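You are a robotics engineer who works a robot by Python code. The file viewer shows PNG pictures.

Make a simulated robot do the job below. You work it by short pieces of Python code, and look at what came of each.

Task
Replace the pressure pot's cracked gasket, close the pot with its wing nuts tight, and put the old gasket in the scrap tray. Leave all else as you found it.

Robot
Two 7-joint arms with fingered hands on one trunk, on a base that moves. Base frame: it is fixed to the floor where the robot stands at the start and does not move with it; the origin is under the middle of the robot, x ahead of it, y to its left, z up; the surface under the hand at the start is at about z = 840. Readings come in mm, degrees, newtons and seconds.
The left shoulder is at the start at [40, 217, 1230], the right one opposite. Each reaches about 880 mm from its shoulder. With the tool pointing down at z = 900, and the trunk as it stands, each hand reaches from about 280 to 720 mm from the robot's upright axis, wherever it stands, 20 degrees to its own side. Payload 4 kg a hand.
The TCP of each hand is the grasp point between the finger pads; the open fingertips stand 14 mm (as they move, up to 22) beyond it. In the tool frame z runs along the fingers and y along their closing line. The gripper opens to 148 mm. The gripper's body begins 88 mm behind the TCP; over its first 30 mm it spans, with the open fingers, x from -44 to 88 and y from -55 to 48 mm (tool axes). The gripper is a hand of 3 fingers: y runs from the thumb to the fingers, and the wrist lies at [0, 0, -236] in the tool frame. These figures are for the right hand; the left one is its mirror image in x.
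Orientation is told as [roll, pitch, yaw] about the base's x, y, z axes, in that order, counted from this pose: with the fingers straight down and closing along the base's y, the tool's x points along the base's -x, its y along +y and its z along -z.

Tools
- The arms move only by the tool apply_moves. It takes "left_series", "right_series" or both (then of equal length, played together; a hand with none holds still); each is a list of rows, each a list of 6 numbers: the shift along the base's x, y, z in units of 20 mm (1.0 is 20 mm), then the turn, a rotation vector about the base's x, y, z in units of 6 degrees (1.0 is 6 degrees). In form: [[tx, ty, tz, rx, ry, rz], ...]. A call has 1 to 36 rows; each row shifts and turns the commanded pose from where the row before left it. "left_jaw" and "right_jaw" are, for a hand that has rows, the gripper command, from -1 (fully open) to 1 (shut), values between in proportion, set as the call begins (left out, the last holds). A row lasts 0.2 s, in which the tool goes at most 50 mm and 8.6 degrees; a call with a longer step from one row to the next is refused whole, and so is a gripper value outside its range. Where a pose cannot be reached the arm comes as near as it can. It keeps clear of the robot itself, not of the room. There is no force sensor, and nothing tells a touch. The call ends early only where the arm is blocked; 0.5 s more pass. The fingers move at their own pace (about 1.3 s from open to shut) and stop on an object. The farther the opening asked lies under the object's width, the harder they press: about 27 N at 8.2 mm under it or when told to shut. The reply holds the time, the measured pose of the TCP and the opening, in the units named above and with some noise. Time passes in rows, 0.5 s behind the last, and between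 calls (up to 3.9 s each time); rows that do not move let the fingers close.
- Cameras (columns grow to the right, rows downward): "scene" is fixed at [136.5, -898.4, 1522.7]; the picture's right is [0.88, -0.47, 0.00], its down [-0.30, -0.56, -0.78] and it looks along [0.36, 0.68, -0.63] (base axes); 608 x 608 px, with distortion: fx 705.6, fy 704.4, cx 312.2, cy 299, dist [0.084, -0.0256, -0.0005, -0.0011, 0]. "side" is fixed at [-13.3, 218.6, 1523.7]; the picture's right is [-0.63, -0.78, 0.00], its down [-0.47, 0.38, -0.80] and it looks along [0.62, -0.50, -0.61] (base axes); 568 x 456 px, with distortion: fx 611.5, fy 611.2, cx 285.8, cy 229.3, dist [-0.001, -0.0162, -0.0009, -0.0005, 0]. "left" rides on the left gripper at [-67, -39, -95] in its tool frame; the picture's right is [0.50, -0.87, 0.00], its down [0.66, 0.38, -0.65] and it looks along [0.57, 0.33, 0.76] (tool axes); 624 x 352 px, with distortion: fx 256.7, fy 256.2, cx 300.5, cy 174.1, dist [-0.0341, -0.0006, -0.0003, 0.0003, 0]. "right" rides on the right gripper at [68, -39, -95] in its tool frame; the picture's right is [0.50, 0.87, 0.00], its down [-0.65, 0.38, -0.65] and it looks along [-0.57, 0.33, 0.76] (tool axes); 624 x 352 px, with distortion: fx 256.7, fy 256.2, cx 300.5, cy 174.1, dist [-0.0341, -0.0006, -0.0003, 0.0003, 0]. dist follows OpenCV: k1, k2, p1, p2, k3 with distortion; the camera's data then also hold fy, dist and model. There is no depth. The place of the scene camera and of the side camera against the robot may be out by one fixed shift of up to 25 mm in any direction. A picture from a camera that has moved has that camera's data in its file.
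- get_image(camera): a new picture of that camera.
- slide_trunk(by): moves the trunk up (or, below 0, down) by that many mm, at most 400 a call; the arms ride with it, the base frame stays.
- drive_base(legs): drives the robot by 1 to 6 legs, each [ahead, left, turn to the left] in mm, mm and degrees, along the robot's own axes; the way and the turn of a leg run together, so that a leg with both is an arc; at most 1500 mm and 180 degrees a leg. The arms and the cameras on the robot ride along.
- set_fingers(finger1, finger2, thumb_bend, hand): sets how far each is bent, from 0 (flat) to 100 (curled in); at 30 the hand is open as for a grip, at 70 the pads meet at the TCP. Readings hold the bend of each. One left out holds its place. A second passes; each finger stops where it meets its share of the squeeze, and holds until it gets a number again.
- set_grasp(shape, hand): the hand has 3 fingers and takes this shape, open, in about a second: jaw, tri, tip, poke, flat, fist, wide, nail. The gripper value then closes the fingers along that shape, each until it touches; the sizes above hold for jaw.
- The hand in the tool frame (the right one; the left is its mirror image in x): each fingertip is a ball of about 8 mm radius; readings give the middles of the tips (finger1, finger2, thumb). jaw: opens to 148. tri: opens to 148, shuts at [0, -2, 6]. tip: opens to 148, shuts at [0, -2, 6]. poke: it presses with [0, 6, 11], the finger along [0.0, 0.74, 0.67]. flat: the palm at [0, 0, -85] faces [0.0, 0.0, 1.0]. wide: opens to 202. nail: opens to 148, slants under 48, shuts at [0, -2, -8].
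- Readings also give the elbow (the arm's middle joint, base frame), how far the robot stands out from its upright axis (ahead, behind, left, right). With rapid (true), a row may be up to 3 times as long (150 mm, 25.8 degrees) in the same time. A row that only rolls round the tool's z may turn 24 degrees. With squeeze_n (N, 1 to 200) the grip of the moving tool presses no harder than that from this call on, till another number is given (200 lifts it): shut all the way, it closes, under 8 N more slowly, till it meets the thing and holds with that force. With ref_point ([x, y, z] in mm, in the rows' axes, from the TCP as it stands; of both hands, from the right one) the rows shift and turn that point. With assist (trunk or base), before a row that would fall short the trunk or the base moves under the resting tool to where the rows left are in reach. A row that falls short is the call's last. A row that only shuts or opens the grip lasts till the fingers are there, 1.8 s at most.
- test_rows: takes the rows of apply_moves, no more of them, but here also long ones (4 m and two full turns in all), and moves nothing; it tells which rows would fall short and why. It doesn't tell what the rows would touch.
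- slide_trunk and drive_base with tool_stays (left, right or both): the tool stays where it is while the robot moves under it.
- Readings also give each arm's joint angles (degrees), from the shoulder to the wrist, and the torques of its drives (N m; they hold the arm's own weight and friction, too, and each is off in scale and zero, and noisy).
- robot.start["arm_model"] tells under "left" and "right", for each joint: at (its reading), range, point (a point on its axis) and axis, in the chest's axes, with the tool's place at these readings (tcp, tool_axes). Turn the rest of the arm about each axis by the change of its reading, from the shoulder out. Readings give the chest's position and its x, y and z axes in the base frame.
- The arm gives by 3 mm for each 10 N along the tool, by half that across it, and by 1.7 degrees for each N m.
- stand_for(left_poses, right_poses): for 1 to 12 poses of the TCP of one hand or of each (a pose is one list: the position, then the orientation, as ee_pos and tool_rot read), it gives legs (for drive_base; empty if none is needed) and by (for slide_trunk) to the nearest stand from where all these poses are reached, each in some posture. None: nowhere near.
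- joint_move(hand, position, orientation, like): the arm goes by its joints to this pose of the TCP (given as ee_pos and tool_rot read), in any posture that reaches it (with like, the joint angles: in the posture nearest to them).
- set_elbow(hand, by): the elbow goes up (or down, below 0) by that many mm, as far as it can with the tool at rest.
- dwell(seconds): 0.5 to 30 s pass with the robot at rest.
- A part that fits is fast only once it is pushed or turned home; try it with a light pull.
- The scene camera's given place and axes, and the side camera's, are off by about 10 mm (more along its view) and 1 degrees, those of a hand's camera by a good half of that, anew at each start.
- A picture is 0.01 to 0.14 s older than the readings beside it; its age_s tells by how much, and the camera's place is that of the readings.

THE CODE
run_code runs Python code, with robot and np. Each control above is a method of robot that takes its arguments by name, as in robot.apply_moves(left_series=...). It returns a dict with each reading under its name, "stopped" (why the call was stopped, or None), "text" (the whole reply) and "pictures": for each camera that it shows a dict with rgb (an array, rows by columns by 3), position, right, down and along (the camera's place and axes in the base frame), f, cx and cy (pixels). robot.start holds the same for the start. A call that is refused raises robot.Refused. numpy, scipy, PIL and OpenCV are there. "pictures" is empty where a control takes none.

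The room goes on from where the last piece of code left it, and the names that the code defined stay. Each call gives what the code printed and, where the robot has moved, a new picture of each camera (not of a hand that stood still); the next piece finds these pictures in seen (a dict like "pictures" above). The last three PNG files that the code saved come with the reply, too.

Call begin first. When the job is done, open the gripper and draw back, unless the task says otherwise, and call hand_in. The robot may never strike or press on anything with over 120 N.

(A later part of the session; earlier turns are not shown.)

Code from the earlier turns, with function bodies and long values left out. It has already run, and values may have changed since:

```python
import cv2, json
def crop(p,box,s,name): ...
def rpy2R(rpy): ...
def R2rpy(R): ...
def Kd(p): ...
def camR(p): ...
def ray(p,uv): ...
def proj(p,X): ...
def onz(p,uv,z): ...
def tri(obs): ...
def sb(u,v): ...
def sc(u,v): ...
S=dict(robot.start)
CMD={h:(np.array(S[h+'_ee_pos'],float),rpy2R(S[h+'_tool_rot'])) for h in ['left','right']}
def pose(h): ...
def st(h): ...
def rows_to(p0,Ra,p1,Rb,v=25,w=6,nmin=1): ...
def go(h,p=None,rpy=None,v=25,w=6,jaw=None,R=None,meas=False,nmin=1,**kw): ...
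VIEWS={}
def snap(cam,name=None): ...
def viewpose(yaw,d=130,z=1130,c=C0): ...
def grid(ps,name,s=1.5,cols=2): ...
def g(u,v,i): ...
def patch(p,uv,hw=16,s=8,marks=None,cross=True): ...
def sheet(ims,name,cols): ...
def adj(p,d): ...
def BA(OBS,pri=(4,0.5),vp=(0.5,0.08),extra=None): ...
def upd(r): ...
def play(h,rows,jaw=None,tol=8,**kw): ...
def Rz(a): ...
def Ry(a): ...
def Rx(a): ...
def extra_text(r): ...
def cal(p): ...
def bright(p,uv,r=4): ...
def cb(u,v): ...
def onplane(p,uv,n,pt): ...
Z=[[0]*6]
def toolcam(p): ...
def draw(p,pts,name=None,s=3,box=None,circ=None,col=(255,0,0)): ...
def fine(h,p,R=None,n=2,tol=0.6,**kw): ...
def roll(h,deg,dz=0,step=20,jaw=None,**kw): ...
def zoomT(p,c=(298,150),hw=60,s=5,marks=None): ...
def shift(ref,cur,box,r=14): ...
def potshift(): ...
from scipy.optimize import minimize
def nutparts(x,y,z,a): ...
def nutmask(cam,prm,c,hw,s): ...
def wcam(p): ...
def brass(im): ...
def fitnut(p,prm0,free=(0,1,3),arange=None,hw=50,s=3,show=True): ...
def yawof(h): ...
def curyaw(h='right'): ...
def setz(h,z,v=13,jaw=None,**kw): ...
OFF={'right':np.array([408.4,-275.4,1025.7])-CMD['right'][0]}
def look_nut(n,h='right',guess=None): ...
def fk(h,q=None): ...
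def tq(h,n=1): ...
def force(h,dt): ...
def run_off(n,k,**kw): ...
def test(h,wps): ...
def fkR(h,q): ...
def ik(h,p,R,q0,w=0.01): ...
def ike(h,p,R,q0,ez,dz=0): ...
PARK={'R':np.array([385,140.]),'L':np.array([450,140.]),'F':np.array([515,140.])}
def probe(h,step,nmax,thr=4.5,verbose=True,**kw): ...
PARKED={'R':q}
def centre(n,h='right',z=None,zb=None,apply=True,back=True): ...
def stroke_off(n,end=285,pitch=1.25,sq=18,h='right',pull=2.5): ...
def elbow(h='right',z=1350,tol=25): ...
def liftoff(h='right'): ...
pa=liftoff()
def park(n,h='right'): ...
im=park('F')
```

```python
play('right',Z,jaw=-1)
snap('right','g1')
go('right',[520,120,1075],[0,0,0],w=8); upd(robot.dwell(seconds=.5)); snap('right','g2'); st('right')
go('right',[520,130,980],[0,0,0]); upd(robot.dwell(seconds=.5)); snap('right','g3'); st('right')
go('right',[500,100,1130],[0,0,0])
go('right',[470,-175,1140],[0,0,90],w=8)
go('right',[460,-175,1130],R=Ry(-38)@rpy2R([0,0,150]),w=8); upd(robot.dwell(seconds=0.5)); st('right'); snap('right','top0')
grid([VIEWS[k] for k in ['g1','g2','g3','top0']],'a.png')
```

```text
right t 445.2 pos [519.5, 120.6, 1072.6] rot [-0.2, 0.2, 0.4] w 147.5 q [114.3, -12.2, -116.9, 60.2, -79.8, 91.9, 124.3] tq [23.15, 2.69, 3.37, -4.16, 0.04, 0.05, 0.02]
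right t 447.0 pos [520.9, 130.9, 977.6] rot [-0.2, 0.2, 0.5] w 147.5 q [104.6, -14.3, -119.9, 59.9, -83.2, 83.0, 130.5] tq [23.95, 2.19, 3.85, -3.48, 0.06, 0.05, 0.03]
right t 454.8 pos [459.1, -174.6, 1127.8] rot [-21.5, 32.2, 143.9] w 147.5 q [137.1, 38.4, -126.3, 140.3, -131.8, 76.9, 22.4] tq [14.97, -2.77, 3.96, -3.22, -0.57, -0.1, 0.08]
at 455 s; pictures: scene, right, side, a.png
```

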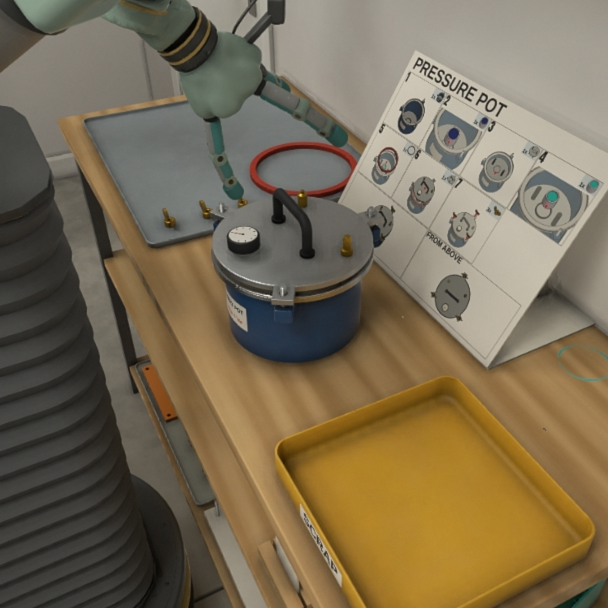

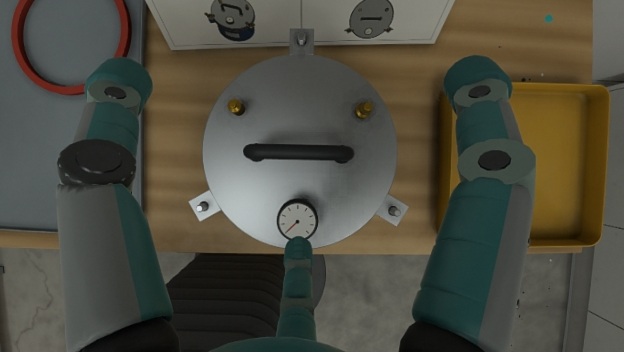

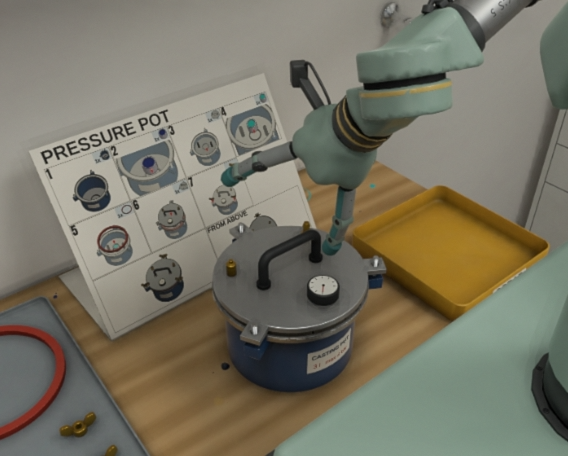

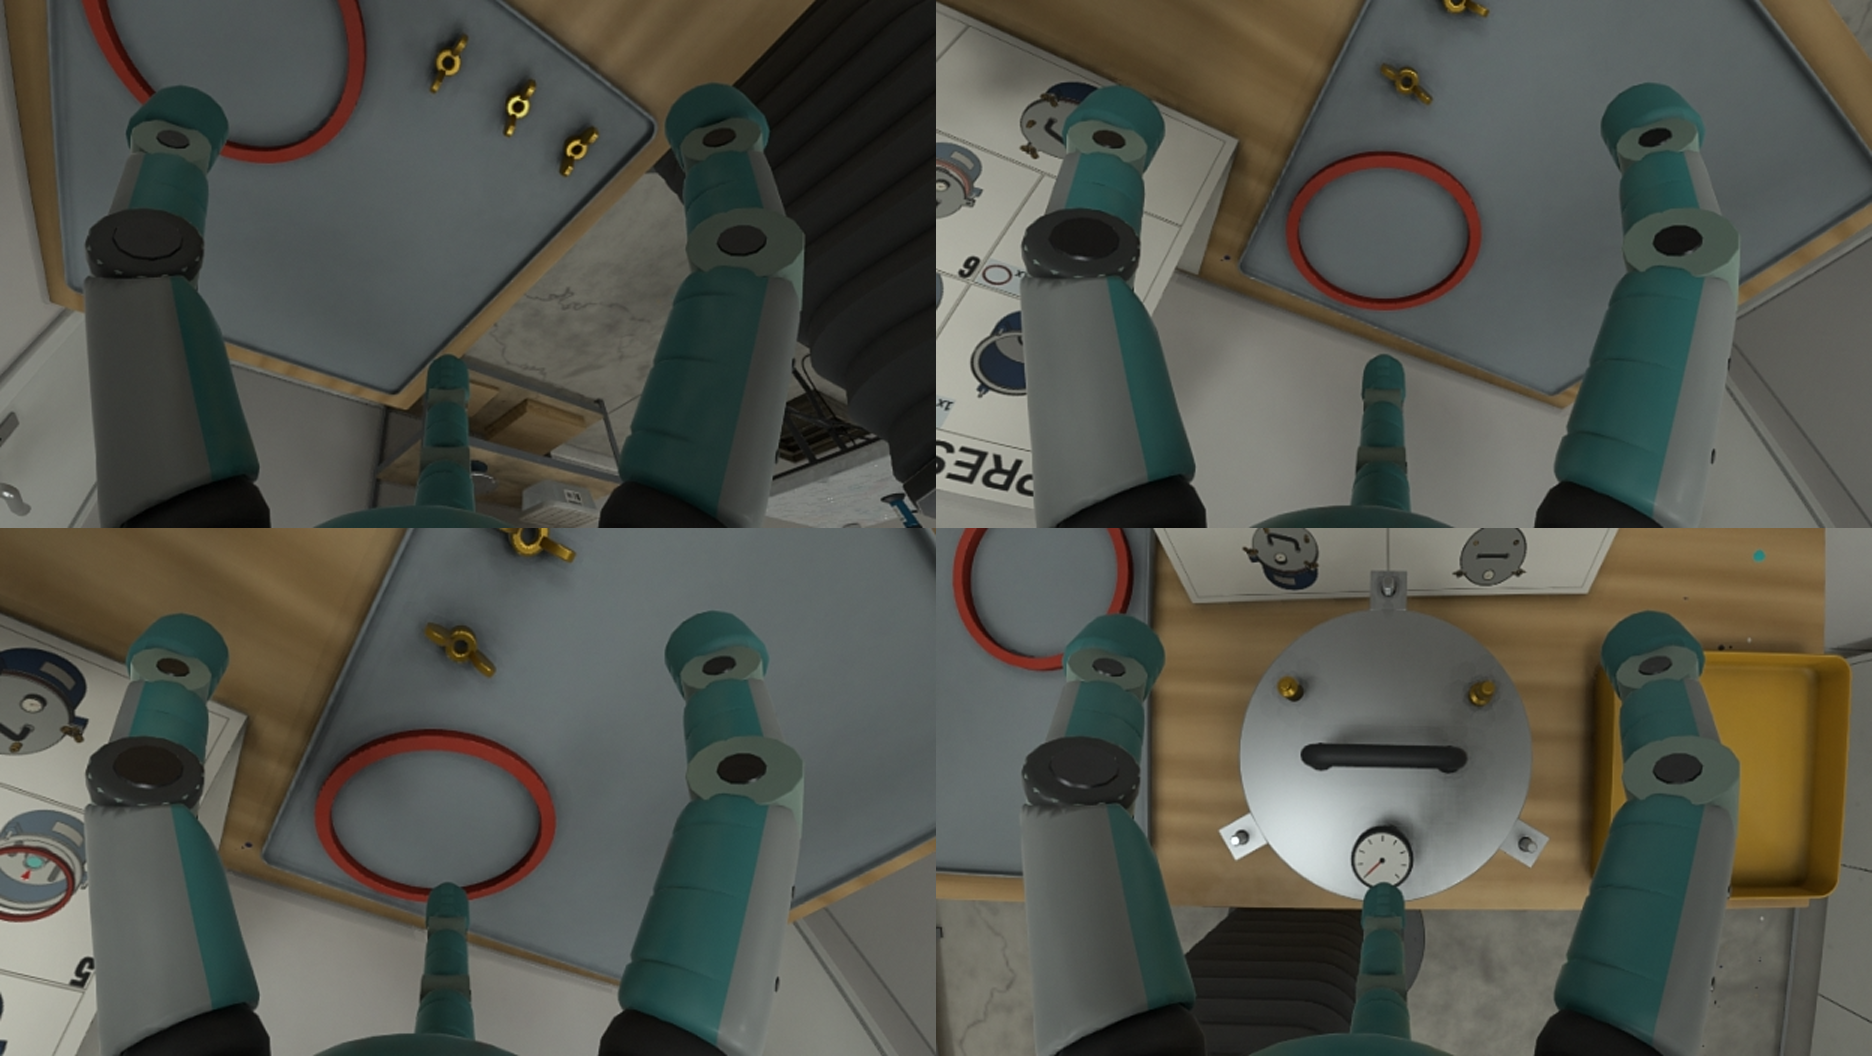

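```python
def redmask(im):
    f=im.astype(float)+1; return (f[...,0]>1.8*f[...,1])&(f[...,0]>1.8*f[...,2])&(f[...,0]>35)
def ringmask(cam,prm,shape,s=2,Rm=np.eye(3)):
    cx,cy,z0,Ro,Ri,hh=prm; th=np.linspace(0,2*np.pi,73); m=np.zeros((shape[0]*s,shape[1]*s),np.uint8)
    ring=lambda r,z:(proj(cam,np.c_[r*np.cos(th),r*np.sin(th),np.full_like(th,z)]@Rm.T+[cx,cy,z0])+.5)*s-.5
    rs=[ring(Ro,0),ring(Ro,hh),ring(Ri,hh),ring(Ri,0)]
    for i in range(72):
        pts=np.array([r[j] for r in rs for j in(i,i+1)])
        if np.abs(pts).max()<5000: cv2.fillConvexPoly(m,cv2.convexHull(np.round(pts*16).astype(np.int32)),255,cv2.LINE_8,4)
    return m>0
def fitring(ps,prm0,free,maskf=redmask):
    s=3; data=[]
    for p in ps:
        im=cv2.resize(p['rgb'],None,fx=s,fy=s,interpolation=cv2.INTER_CUBIC); f=im.astype(float)
        W=np.where(maskf(im),1.,-1.); W[(f[...,1]>1.25*f[...,0])]=0
        data.append((wcam(p) if 'tool' in p and p['cam'] in('left','right') else p,W,p['rgb'].shape))
    prm0=np.array(prm0,float)
    def cost(v):
        q=prm0.copy(); q[free]=v; return -sum(W[ringmask(c,q,sh,s)].sum() for c,W,sh in data)
    v0=prm0[free]
    for it in range(2):
        o=minimize(cost,v0,method='Nelder-Mead',options=dict(initial_simplex=np.vstack([v0,v0+np.eye(len(v0))*(4 if it==0 else 1.5)]),xatol=.1,fatol=5,maxfev=250)); v0=o.x
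    q=prm0.copy(); q[free]=o.x; return q
for uv in [g(1384,152,1),g(1384,310,1),g(1286,230,1),g(1482,232,1)]: print(onz(wcam(VIEWS['g2']),uv,850))
GN=fitring([VIEWS[k] for k in ['g1','g2','g3','top0']],[672,205,845,95,83,9],[0,1,2,3,4,5]); print(GN)
ims=[]
for k in ['g2','g3']:
    p=VIEWS[k]; im=cv2.resize(p['rgb'],None,fx=4,fy=4,interpolation=cv2.INTER_CUBIC); m=ringmask(wcam(p),GN,p['rgb'].shape,4)
    cs,_=cv2.findContours(m.astype(np.uint8),cv2.RETR_LIST,cv2.CHAIN_APPROX_NONE); cv2.drawContours(im,cs,-1,(0,255,0),1); ims.append(im[360:1040,780:1560])
sheet(ims,'a.png',2)
tp=wcam(VIEWS['top0'])
for uv in [g(1301,756,3),g(1467,759,3),g(1385,745,3),g(1385,767,3)]: print('handle',onz(tp,uv,1028))
for uv in [g(1388,588,3),g(1240,838,3),g(1529,846,3)]: print('stud',onz(tp,uv,996))
for uv in [g(1240,756,3),g(1532,759,3)]: print('lid edge',onz(tp,uv,983))
```

```text
[581.5 153.6 850. ]
[761.9 256.  850. ]
[706.4 108.3 850. ]
[607.1 284.2 850. ]
[670.8 202.9 844.8 100.4  89.6   7.6]
handle [ 468.9 -125.  1028. ]
handle [ 467.1 -221.8 1028. ]
handle [ 475.3 -174.1 1028. ]
handle [ 462.5 -174.1 1028. ]
stud [ 580.1 -175.5  996. ]
stud [414.4 -75.  996. ]
stud [ 409.5 -270.6  996. ]
lid edge [470.5 -71.  983. ]
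lid edge [ 468.4 -276.1  983. ]
at 455 s; pictures: a.png
```

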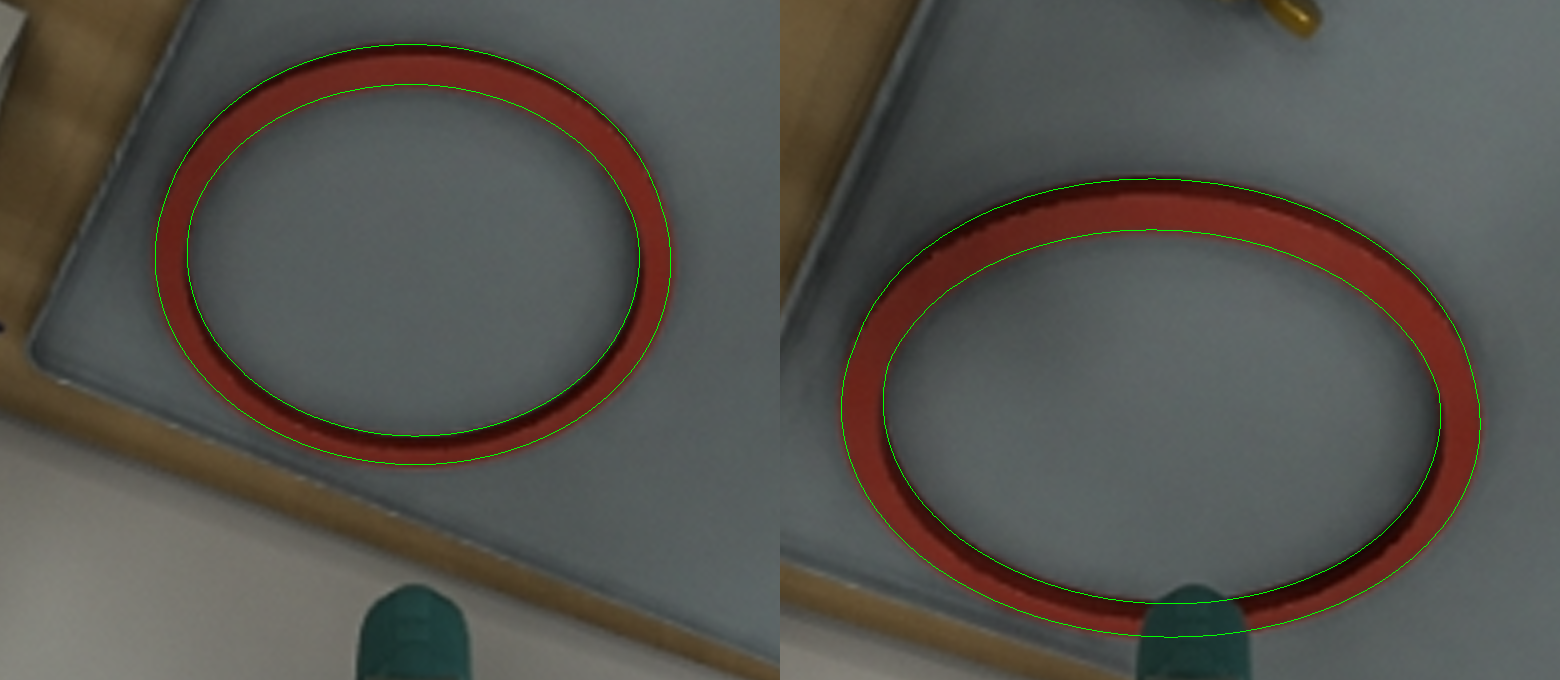

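```python
go('right',[460,-330,1150],[0,0,90],w=8)
go('right',[470,-440,1060],R=Rx(25)@rpy2R([0,0,60]),w=8); st('right'); print(S['right_elbow'])
CMD['left']=pose('left')
play('left',Z,jaw=0.2)
HC=np.array([469.5,-173.3])
print(test('left',[((440,100,1130),89),((*HC,1110),89),((*HC,1020),89),((*HC,1100),89),((470,380,1100),89),((470,380,885),89)]))
go('left',[440,100,1130],[0,0,89],w=8); st('left'); print(S['left_elbow'])
go('left',[*HC,1110],[0,0,88.7]); st('left'); print(S['left_elbow'])
go('left',[*HC,1062],[0,0,88.7],v=12); fine('left',[*HC,1062],rpy2R([0,0,88.7])); st('left'); print(S['left_elbow'],S['left_fingertips'])
snap('left','lh1'); snap('right','obs1')
```

```text
right t 459.7 pos [470.1, -439.0, 1055.9] rot [12.9, -21.7, 57.7] w 147.5 q [117.5, 68.5, -121.4, 79.2, -85.3, 100.1, 4.3] tq [16.24, -5.64, 5.37, -1.24, 0.54, 0.16, 0.03]
[187.6, -545.7, 1283.4]
every row is in reach
left fingertips at the last pose, as now bent (base frame): [[451.0, 415.0, 879.0], [450.0, 349.0, 878.0], [508.0, 381.0, 878.0]]
left t 465.7 pos [441.0, 102.1, 1129.1] rot [-0.2, -0.3, 88.8] w 59.6 q [103.0, 28.8, -80.5, 107.8, -119.4, 126.5, 35.4] tq [14.3, -0.68, 7.3, -2.1, -0.09, -0.2, -0.11]
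[364.5, 363.9, 1307.2]
left t 468.8 pos [471.6, -172.0, 1109.8] rot [-0.2, -0.3, 88.7] w 59.6 q [103.4, -15.4, -84.7, 60.0, -121.5, 121.0, 33.9] tq [14.51, 2.24, 6.19, -0.94, -0.24, -0.19, -0.03]
[374.5, 93.7, 1307.0]
left t 471.9 pos [468.7, -174.4, 1062.6] rot [0.1, 0.1, 88.7] w 59.6 q [97.7, -14.5, -85.8, 64.2, -123.4, 116.6, 38.9] tq [15.74, 0.9, 6.61, -1.03, -0.13, -0.19, -0.06]
[381.6, 98.2, 1270.8] [[-32.6, 19.1, 6.4], [33.2, 19.8, 5.1], [0.0, -38.0, 6.1]]
at 472 s; pictures: scene, right, left, side
```

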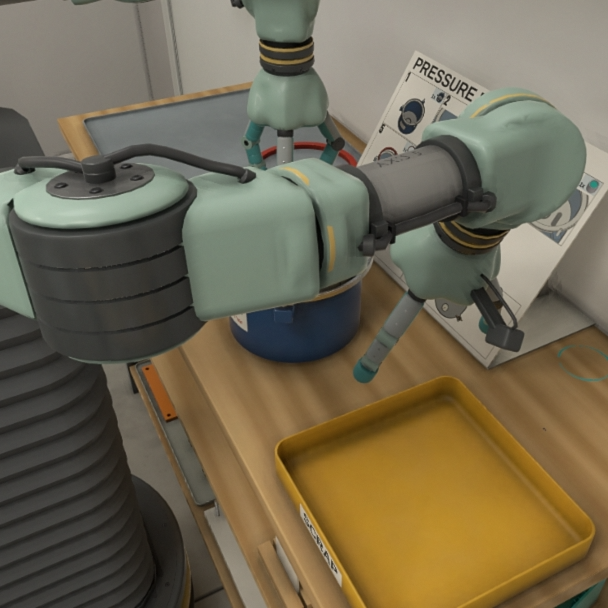

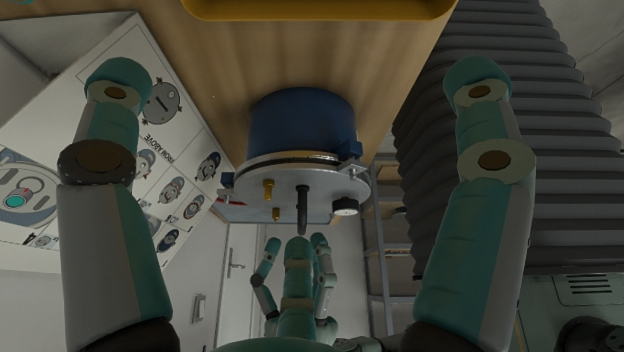

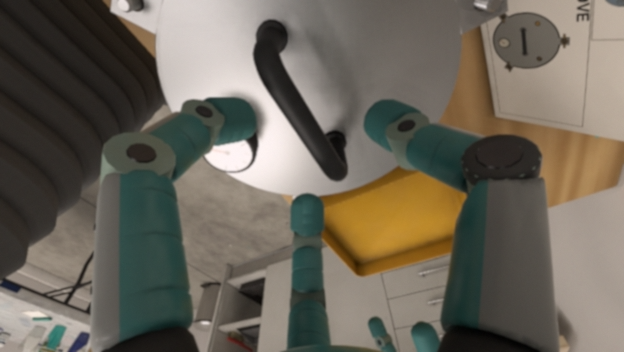

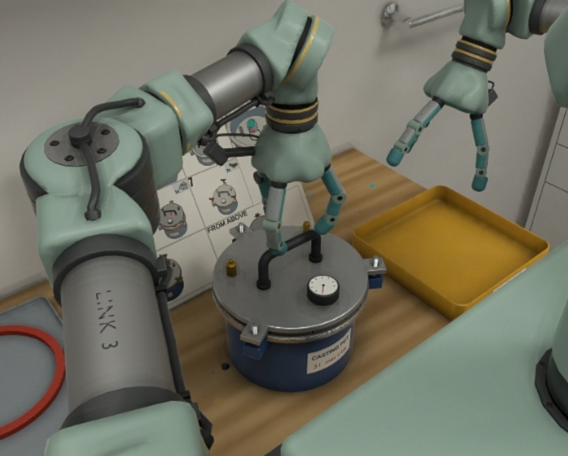

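```python
t0=tq('left')
play('left',[[0,0,-7/20,0,0,0]]*6); st('left'); print(force('left',tq('left')-t0))
a=snap('right'); la=snap('left'); t0=tq('left',2)
play('left',Z,jaw=1,squeeze_n=45); play('left',Z*3); st('left'); print(S['left_fingertips'],force('left',tq('left',2)-t0))
b=snap('right'); lb=snap('left','lidheld0')
sheet([patch(a,(300,190),80,5,cross=False),patch(b,(300,190),80,5,cross=False)],'a.png',2)
```

```text
left t 473.4 pos [470.5, -173.5, 1018.3] rot [0.1, 0.1, 88.7] w 59.6 q [93.1, -14.2, -87.6, 65.6, -125.1, 113.0, 41.4] tq [15.2, 0.76, 6.77, 0.17, -0.21, -0.2, -0.03]
[ 0.2  0.5  0.4 -0. ]
left t 477.3 pos [467.9, -173.1, 1017.6] rot [0.1, 0.1, 88.7] w 0.2 q [93.0, -14.1, -87.6, 65.8, -125.2, 112.9, 41.6] tq [16.6, 1.73, 7.2, -1.58, -0.65, -0.48, -0.12]
[[-4.8, 5.5, 5.2], [5.7, 4.8, 5.0], [0.8, -4.9, 4.7]] [-2.3  0.4 -2.3  0. ]
at 478 s; pictures: scene, left, side, a.png
```

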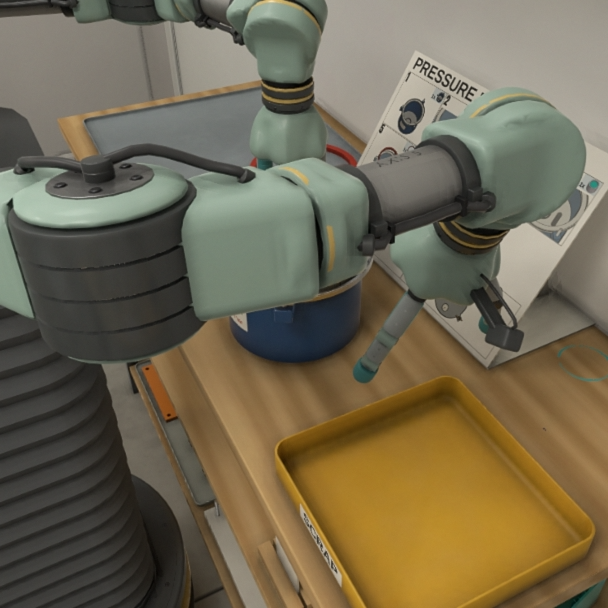

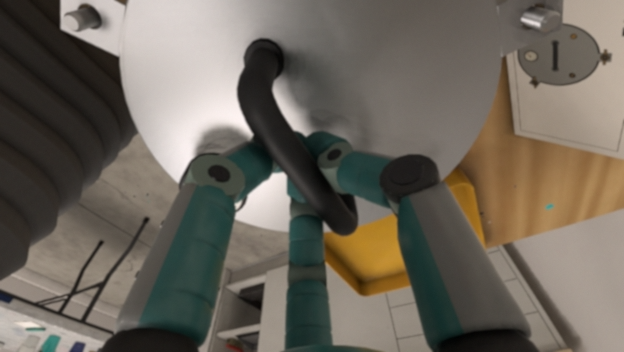

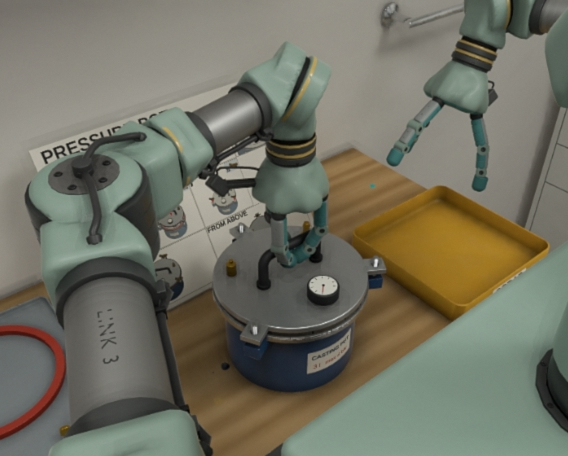

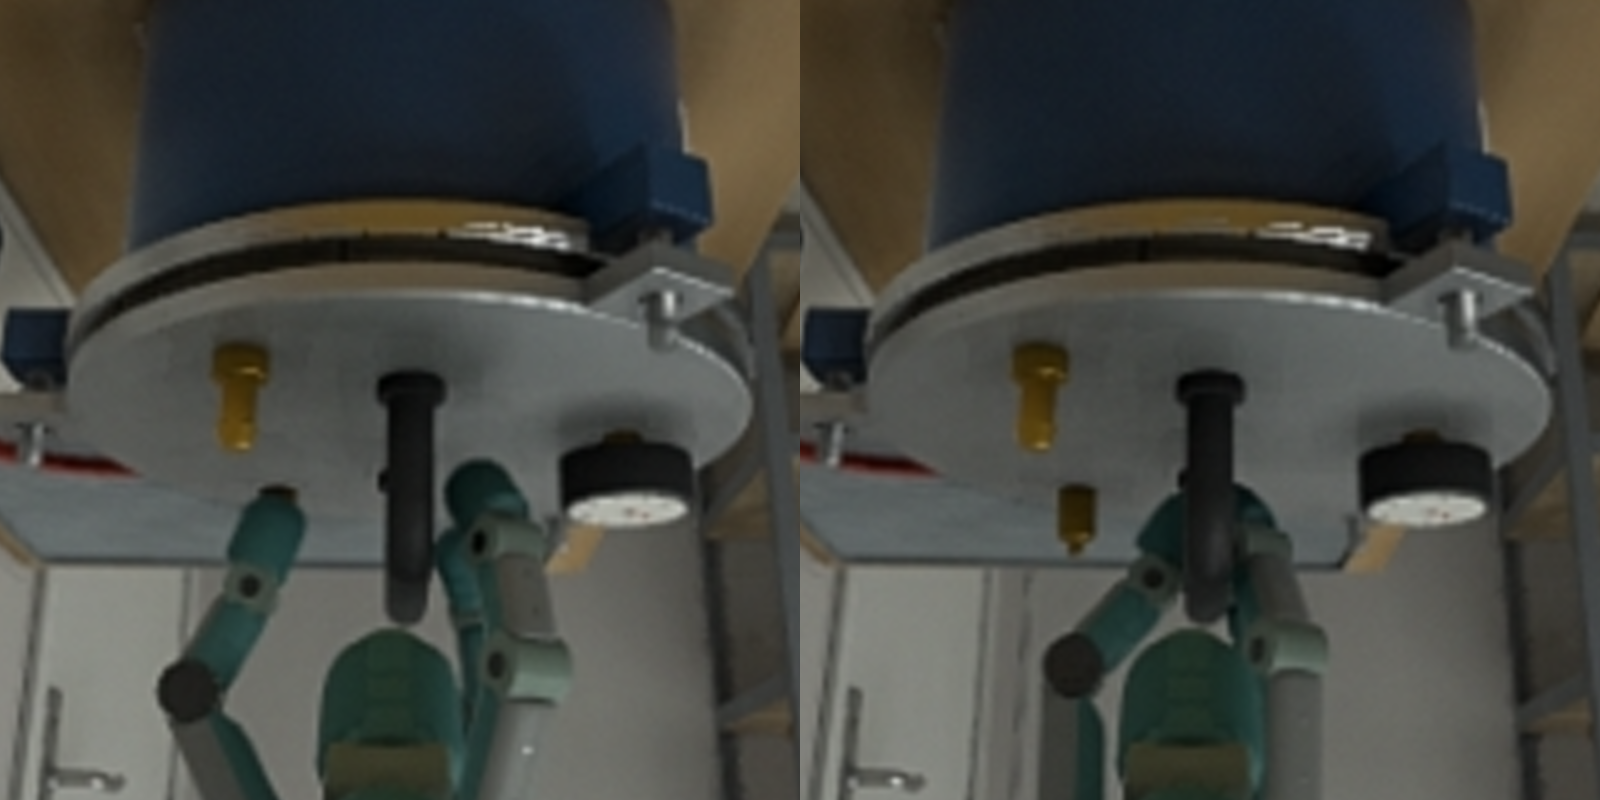

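```python
play('left',Z,jaw=0.2); play('left',[[0,0,5.5/20,0,0,0]]*2); upd(robot.dwell(seconds=.5)); st('left'); t0=tq('left',2)
play('left',Z,jaw=1,squeeze_n=45); play('left',Z*3); st('left'); print(S['left_fingertips'],force('left',tq('left',2)-t0))
b=snap('right'); lb=snap('left','lidheld0')
sheet([patch(b,(300,190),80,5,cross=False),patch(lb,(300,150),100,4,cross=False)],'a.png',2)
```

```text
left t 480.1 pos [468.2, -175.3, 1029.4] rot [0.1, 0.1, 88.7] w 60.7 q [94.3, -14.1, -87.2, 65.7, -124.5, 113.8, 41.2] tq [16.44, 0.76, 6.6, -0.48, -0.04, 0.01, -0.06]
left t 484.1 pos [467.4, -173.3, 1026.6] rot [0.3, 0.0, 88.6] w 5.5 q [94.0, -14.0, -87.4, 66.0, -124.5, 113.6, 41.4] tq [19.01, 2.83, 8.62, -1.6, -1.05, -0.78, -0.05]
[[-6.3, 5.9, 5.2], [4.4, 4.7, 6.6], [-0.2, -10.7, 5.3]] [-4.1  0.5 -7.2 -0. ]
at 485 s; pictures: scene, left, side, a.png
```

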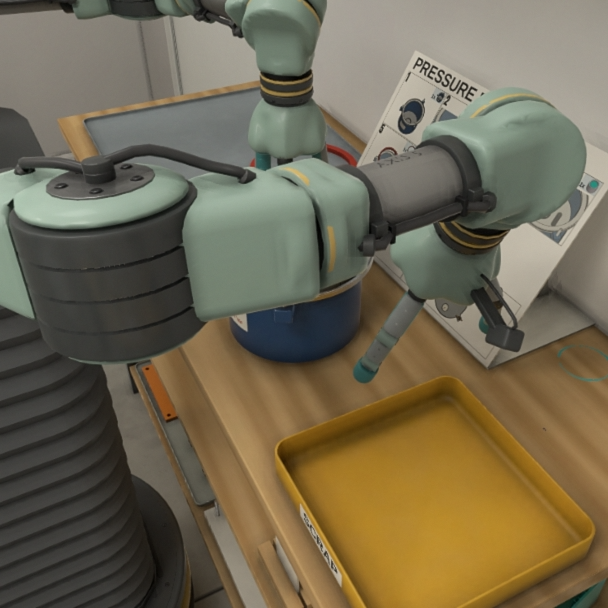

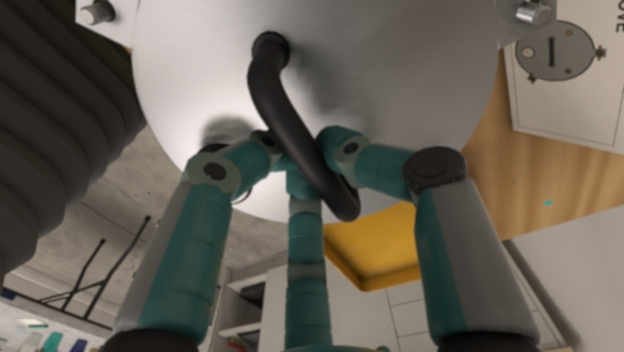

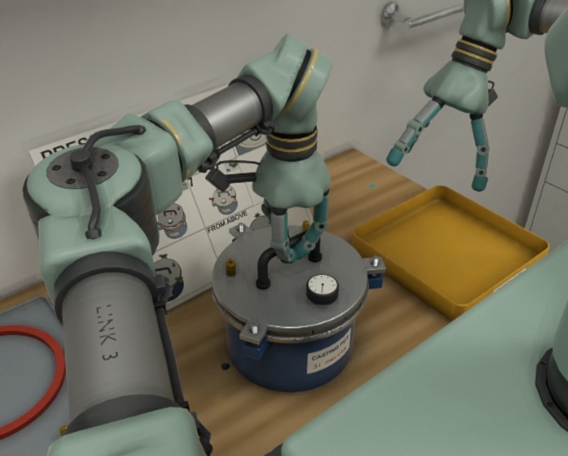

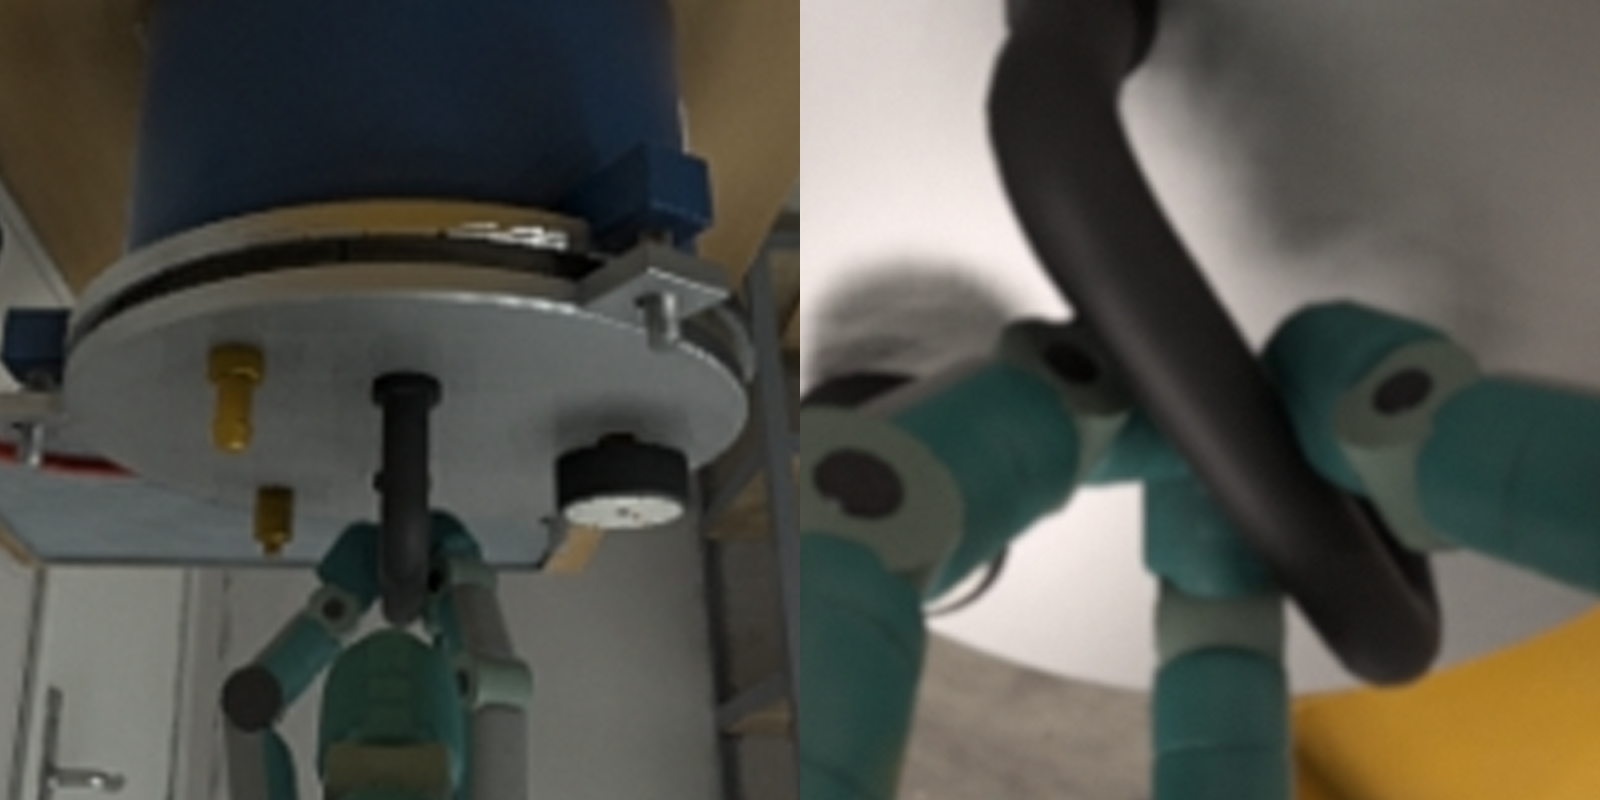

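```python
TL0=t0.copy(); LID0=(CMD['left'][0].copy(),CMD['left'][1].copy())
play('left',[[-1.5/20,0,0,0,0,0],[0]*6]); print(force('left',tq('left')-t0))
ims=[]
for i in range(8):
    play('left',[[0,0,1.5/20,0,0,0]]*2); F=force('left',tq('left')-t0); print(S['left_ee_pos'],S['left_tool_rot'],S['left_grip_width'],F)
    if i%2: ims.append(patch(snap('right'),(298,185),85,4,cross=False))
    if F[2]<-32: break
sheet(ims,'a.png',2)
```

```text
[-2.2  0.5 -9.1  0. ]
[467.6, -175.0, 1028.7] [0.2, 0.1, 88.6] 5.0 [-1.1  1.4 -8.7 -0. ]
[467.6, -173.0, 1032.3] [0.2, 0.1, 88.6] 5.0 [-0.3 -0.2 -9.7 -0. ]
[467.8, -174.3, 1039.5] [0.2, 0.1, 88.6] 5.0 [-0.6  0.1 -8.8  0.1]
[468.8, -173.8, 1042.0] [0.1, 0.1, 88.6] 5.0 [-0.7 -0.3 -9.  -0. ]
[466.9, -173.9, 1044.5] [0.1, 0.1, 88.6] 5.0 [-0.2 -0.2 -9.6 -0.1]
[467.2, -173.7, 1048.1] [0.2, 0.1, 88.6] 5.0 [-0.5 -0.2 -9.1  0.1]
[468.1, -173.4, 1049.7] [0.1, 0.1, 88.6] 5.0 [ 0.1 -0.6 -9.   0.1]
[468.4, -173.3, 1053.6] [0.1, 0.1, 88.6] 5.0 [ 0.2  0.2 -8.2  0. ]
at 492 s; pictures: scene, left, side, a.png
```

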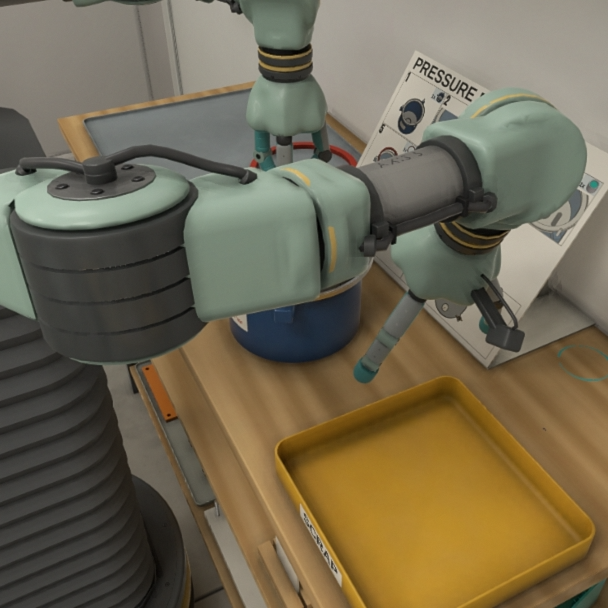

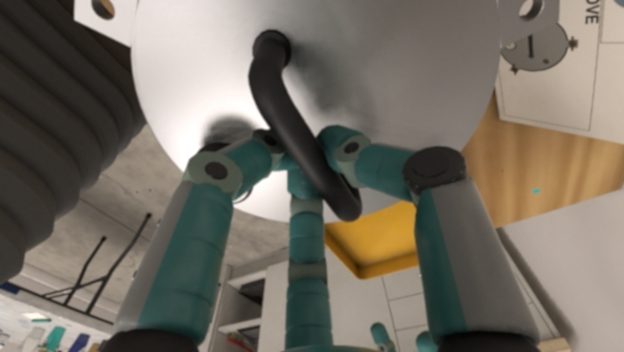

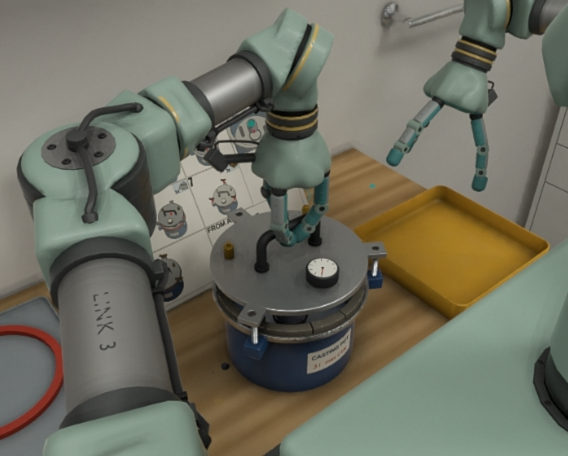

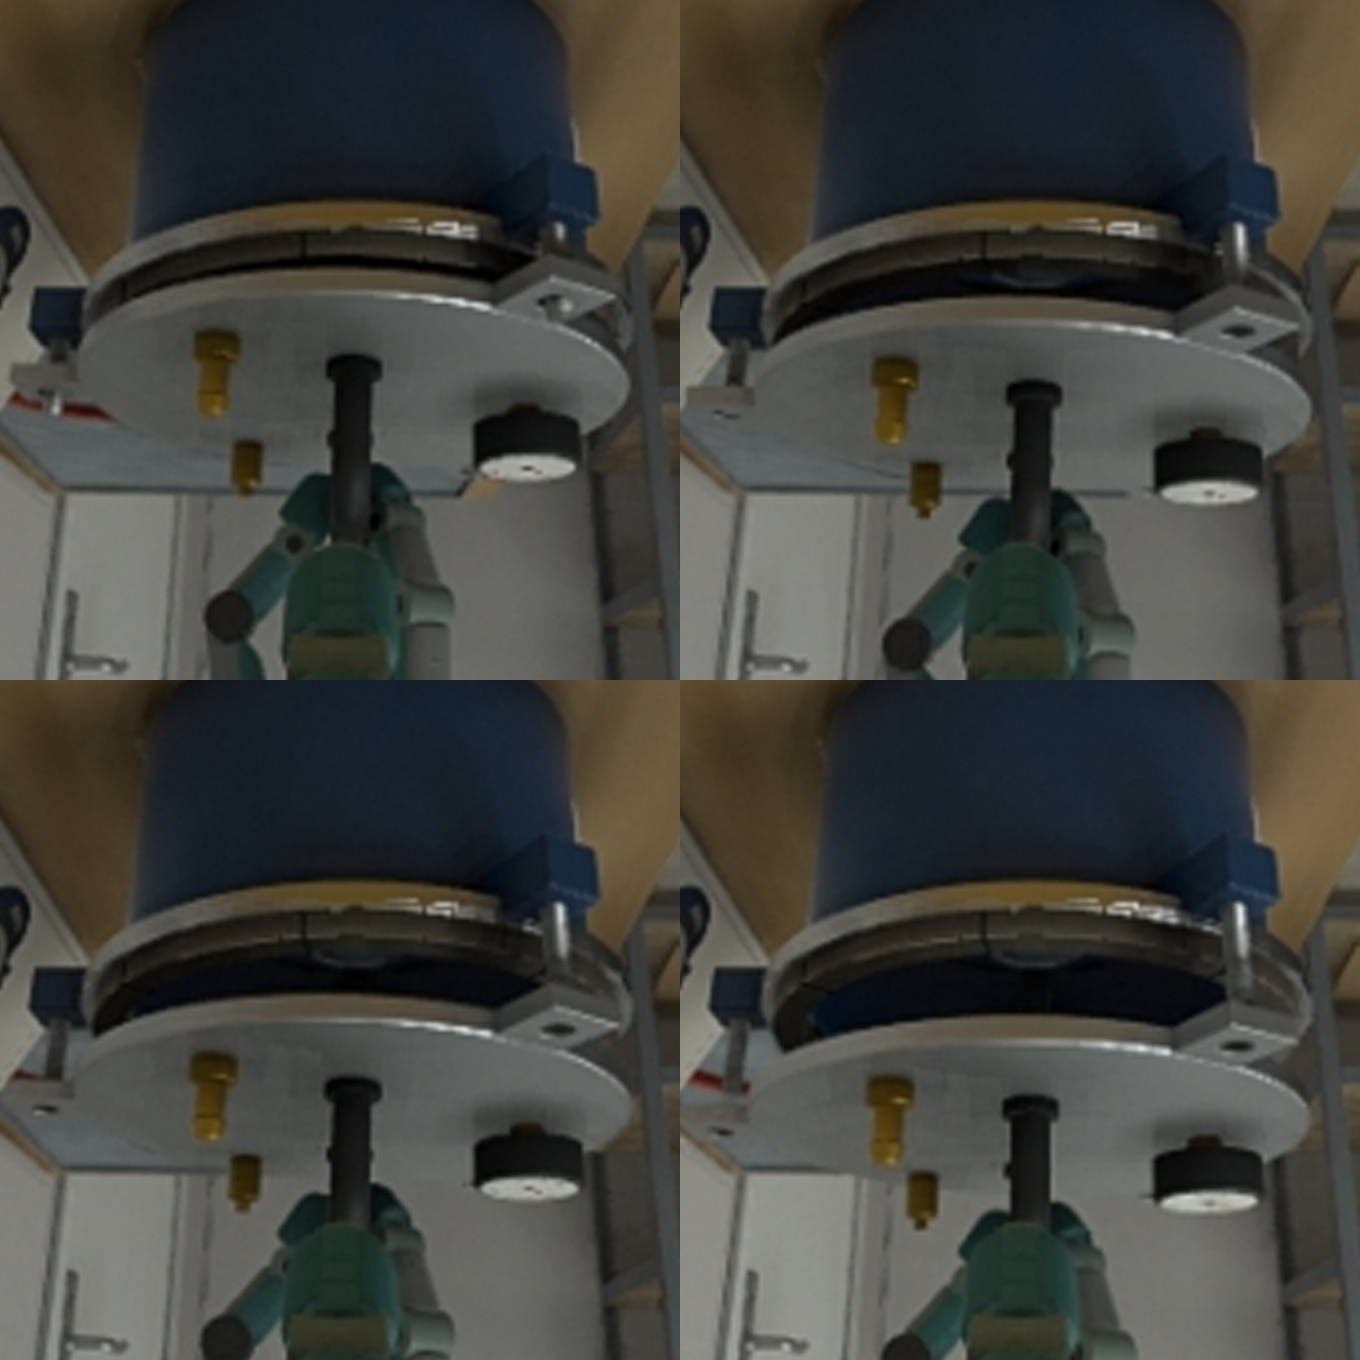

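```python
upd(robot.dwell(seconds=.5))
LID1=(CMD['left'][0].copy(),CMD['left'][1].copy()); LID1m=pose('left'); OBSPOSE=(CMD['right'][0].copy(),CMD['right'][1].copy())
snap('left','lid1_left'); snap('right','lid1_right'); snap('side','lid1_side')
play('left',[[0,0,10/20,0,0,0]]*5)
go('left',[470,380,CMD['left'][0][2]],v=18); st('left'); print(S['left_elbow'],S['left_fingertips'])
snap('right','pot_side1')
go('right',[460,-330,1150],[0,0,90],w=8)
go('right',[470,-175,1140],[0,0,90],w=8)
go('right',[460,-175,1110],R=Ry(-38)@rpy2R([0,0,150]),w=8); upd(robot.dwell(seconds=0.5)); st('right'); p=snap('right','top1')
crop(p,(170,10,440,280),4.5,'a.png'); crop(VIEWS['pot_side1'],(200,100,400,240),6,'b.png')
```

```text
left t 500.9 pos [471.7, 379.7, 1104.4] rot [0.2, 0.1, 89.0] w 4.9 q [110.7, 61.3, -97.9, 98.5, -120.8, 122.2, -5.7] tq [15.06, -4.41, 10.19, -1.7, -0.18, -0.18, -0.05]
[230.1, 523.5, 1295.5] [[-5.9, 2.8, 5.4], [5.1, 2.9, 4.6], [-0.1, -11.8, 4.6]]
right t 508.1 pos [459.7, -173.3, 1107.2] rot [-21.4, 32.3, 144.1] w 147.5 q [128.6, 40.1, -121.3, 142.1, -139.8, 84.4, 21.6] tq [16.03, -2.15, 3.93, -2.28, -0.61, -0.08, 0.02]
at 508 s; pictures: scene, right, left, side, a.png, b.png
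```

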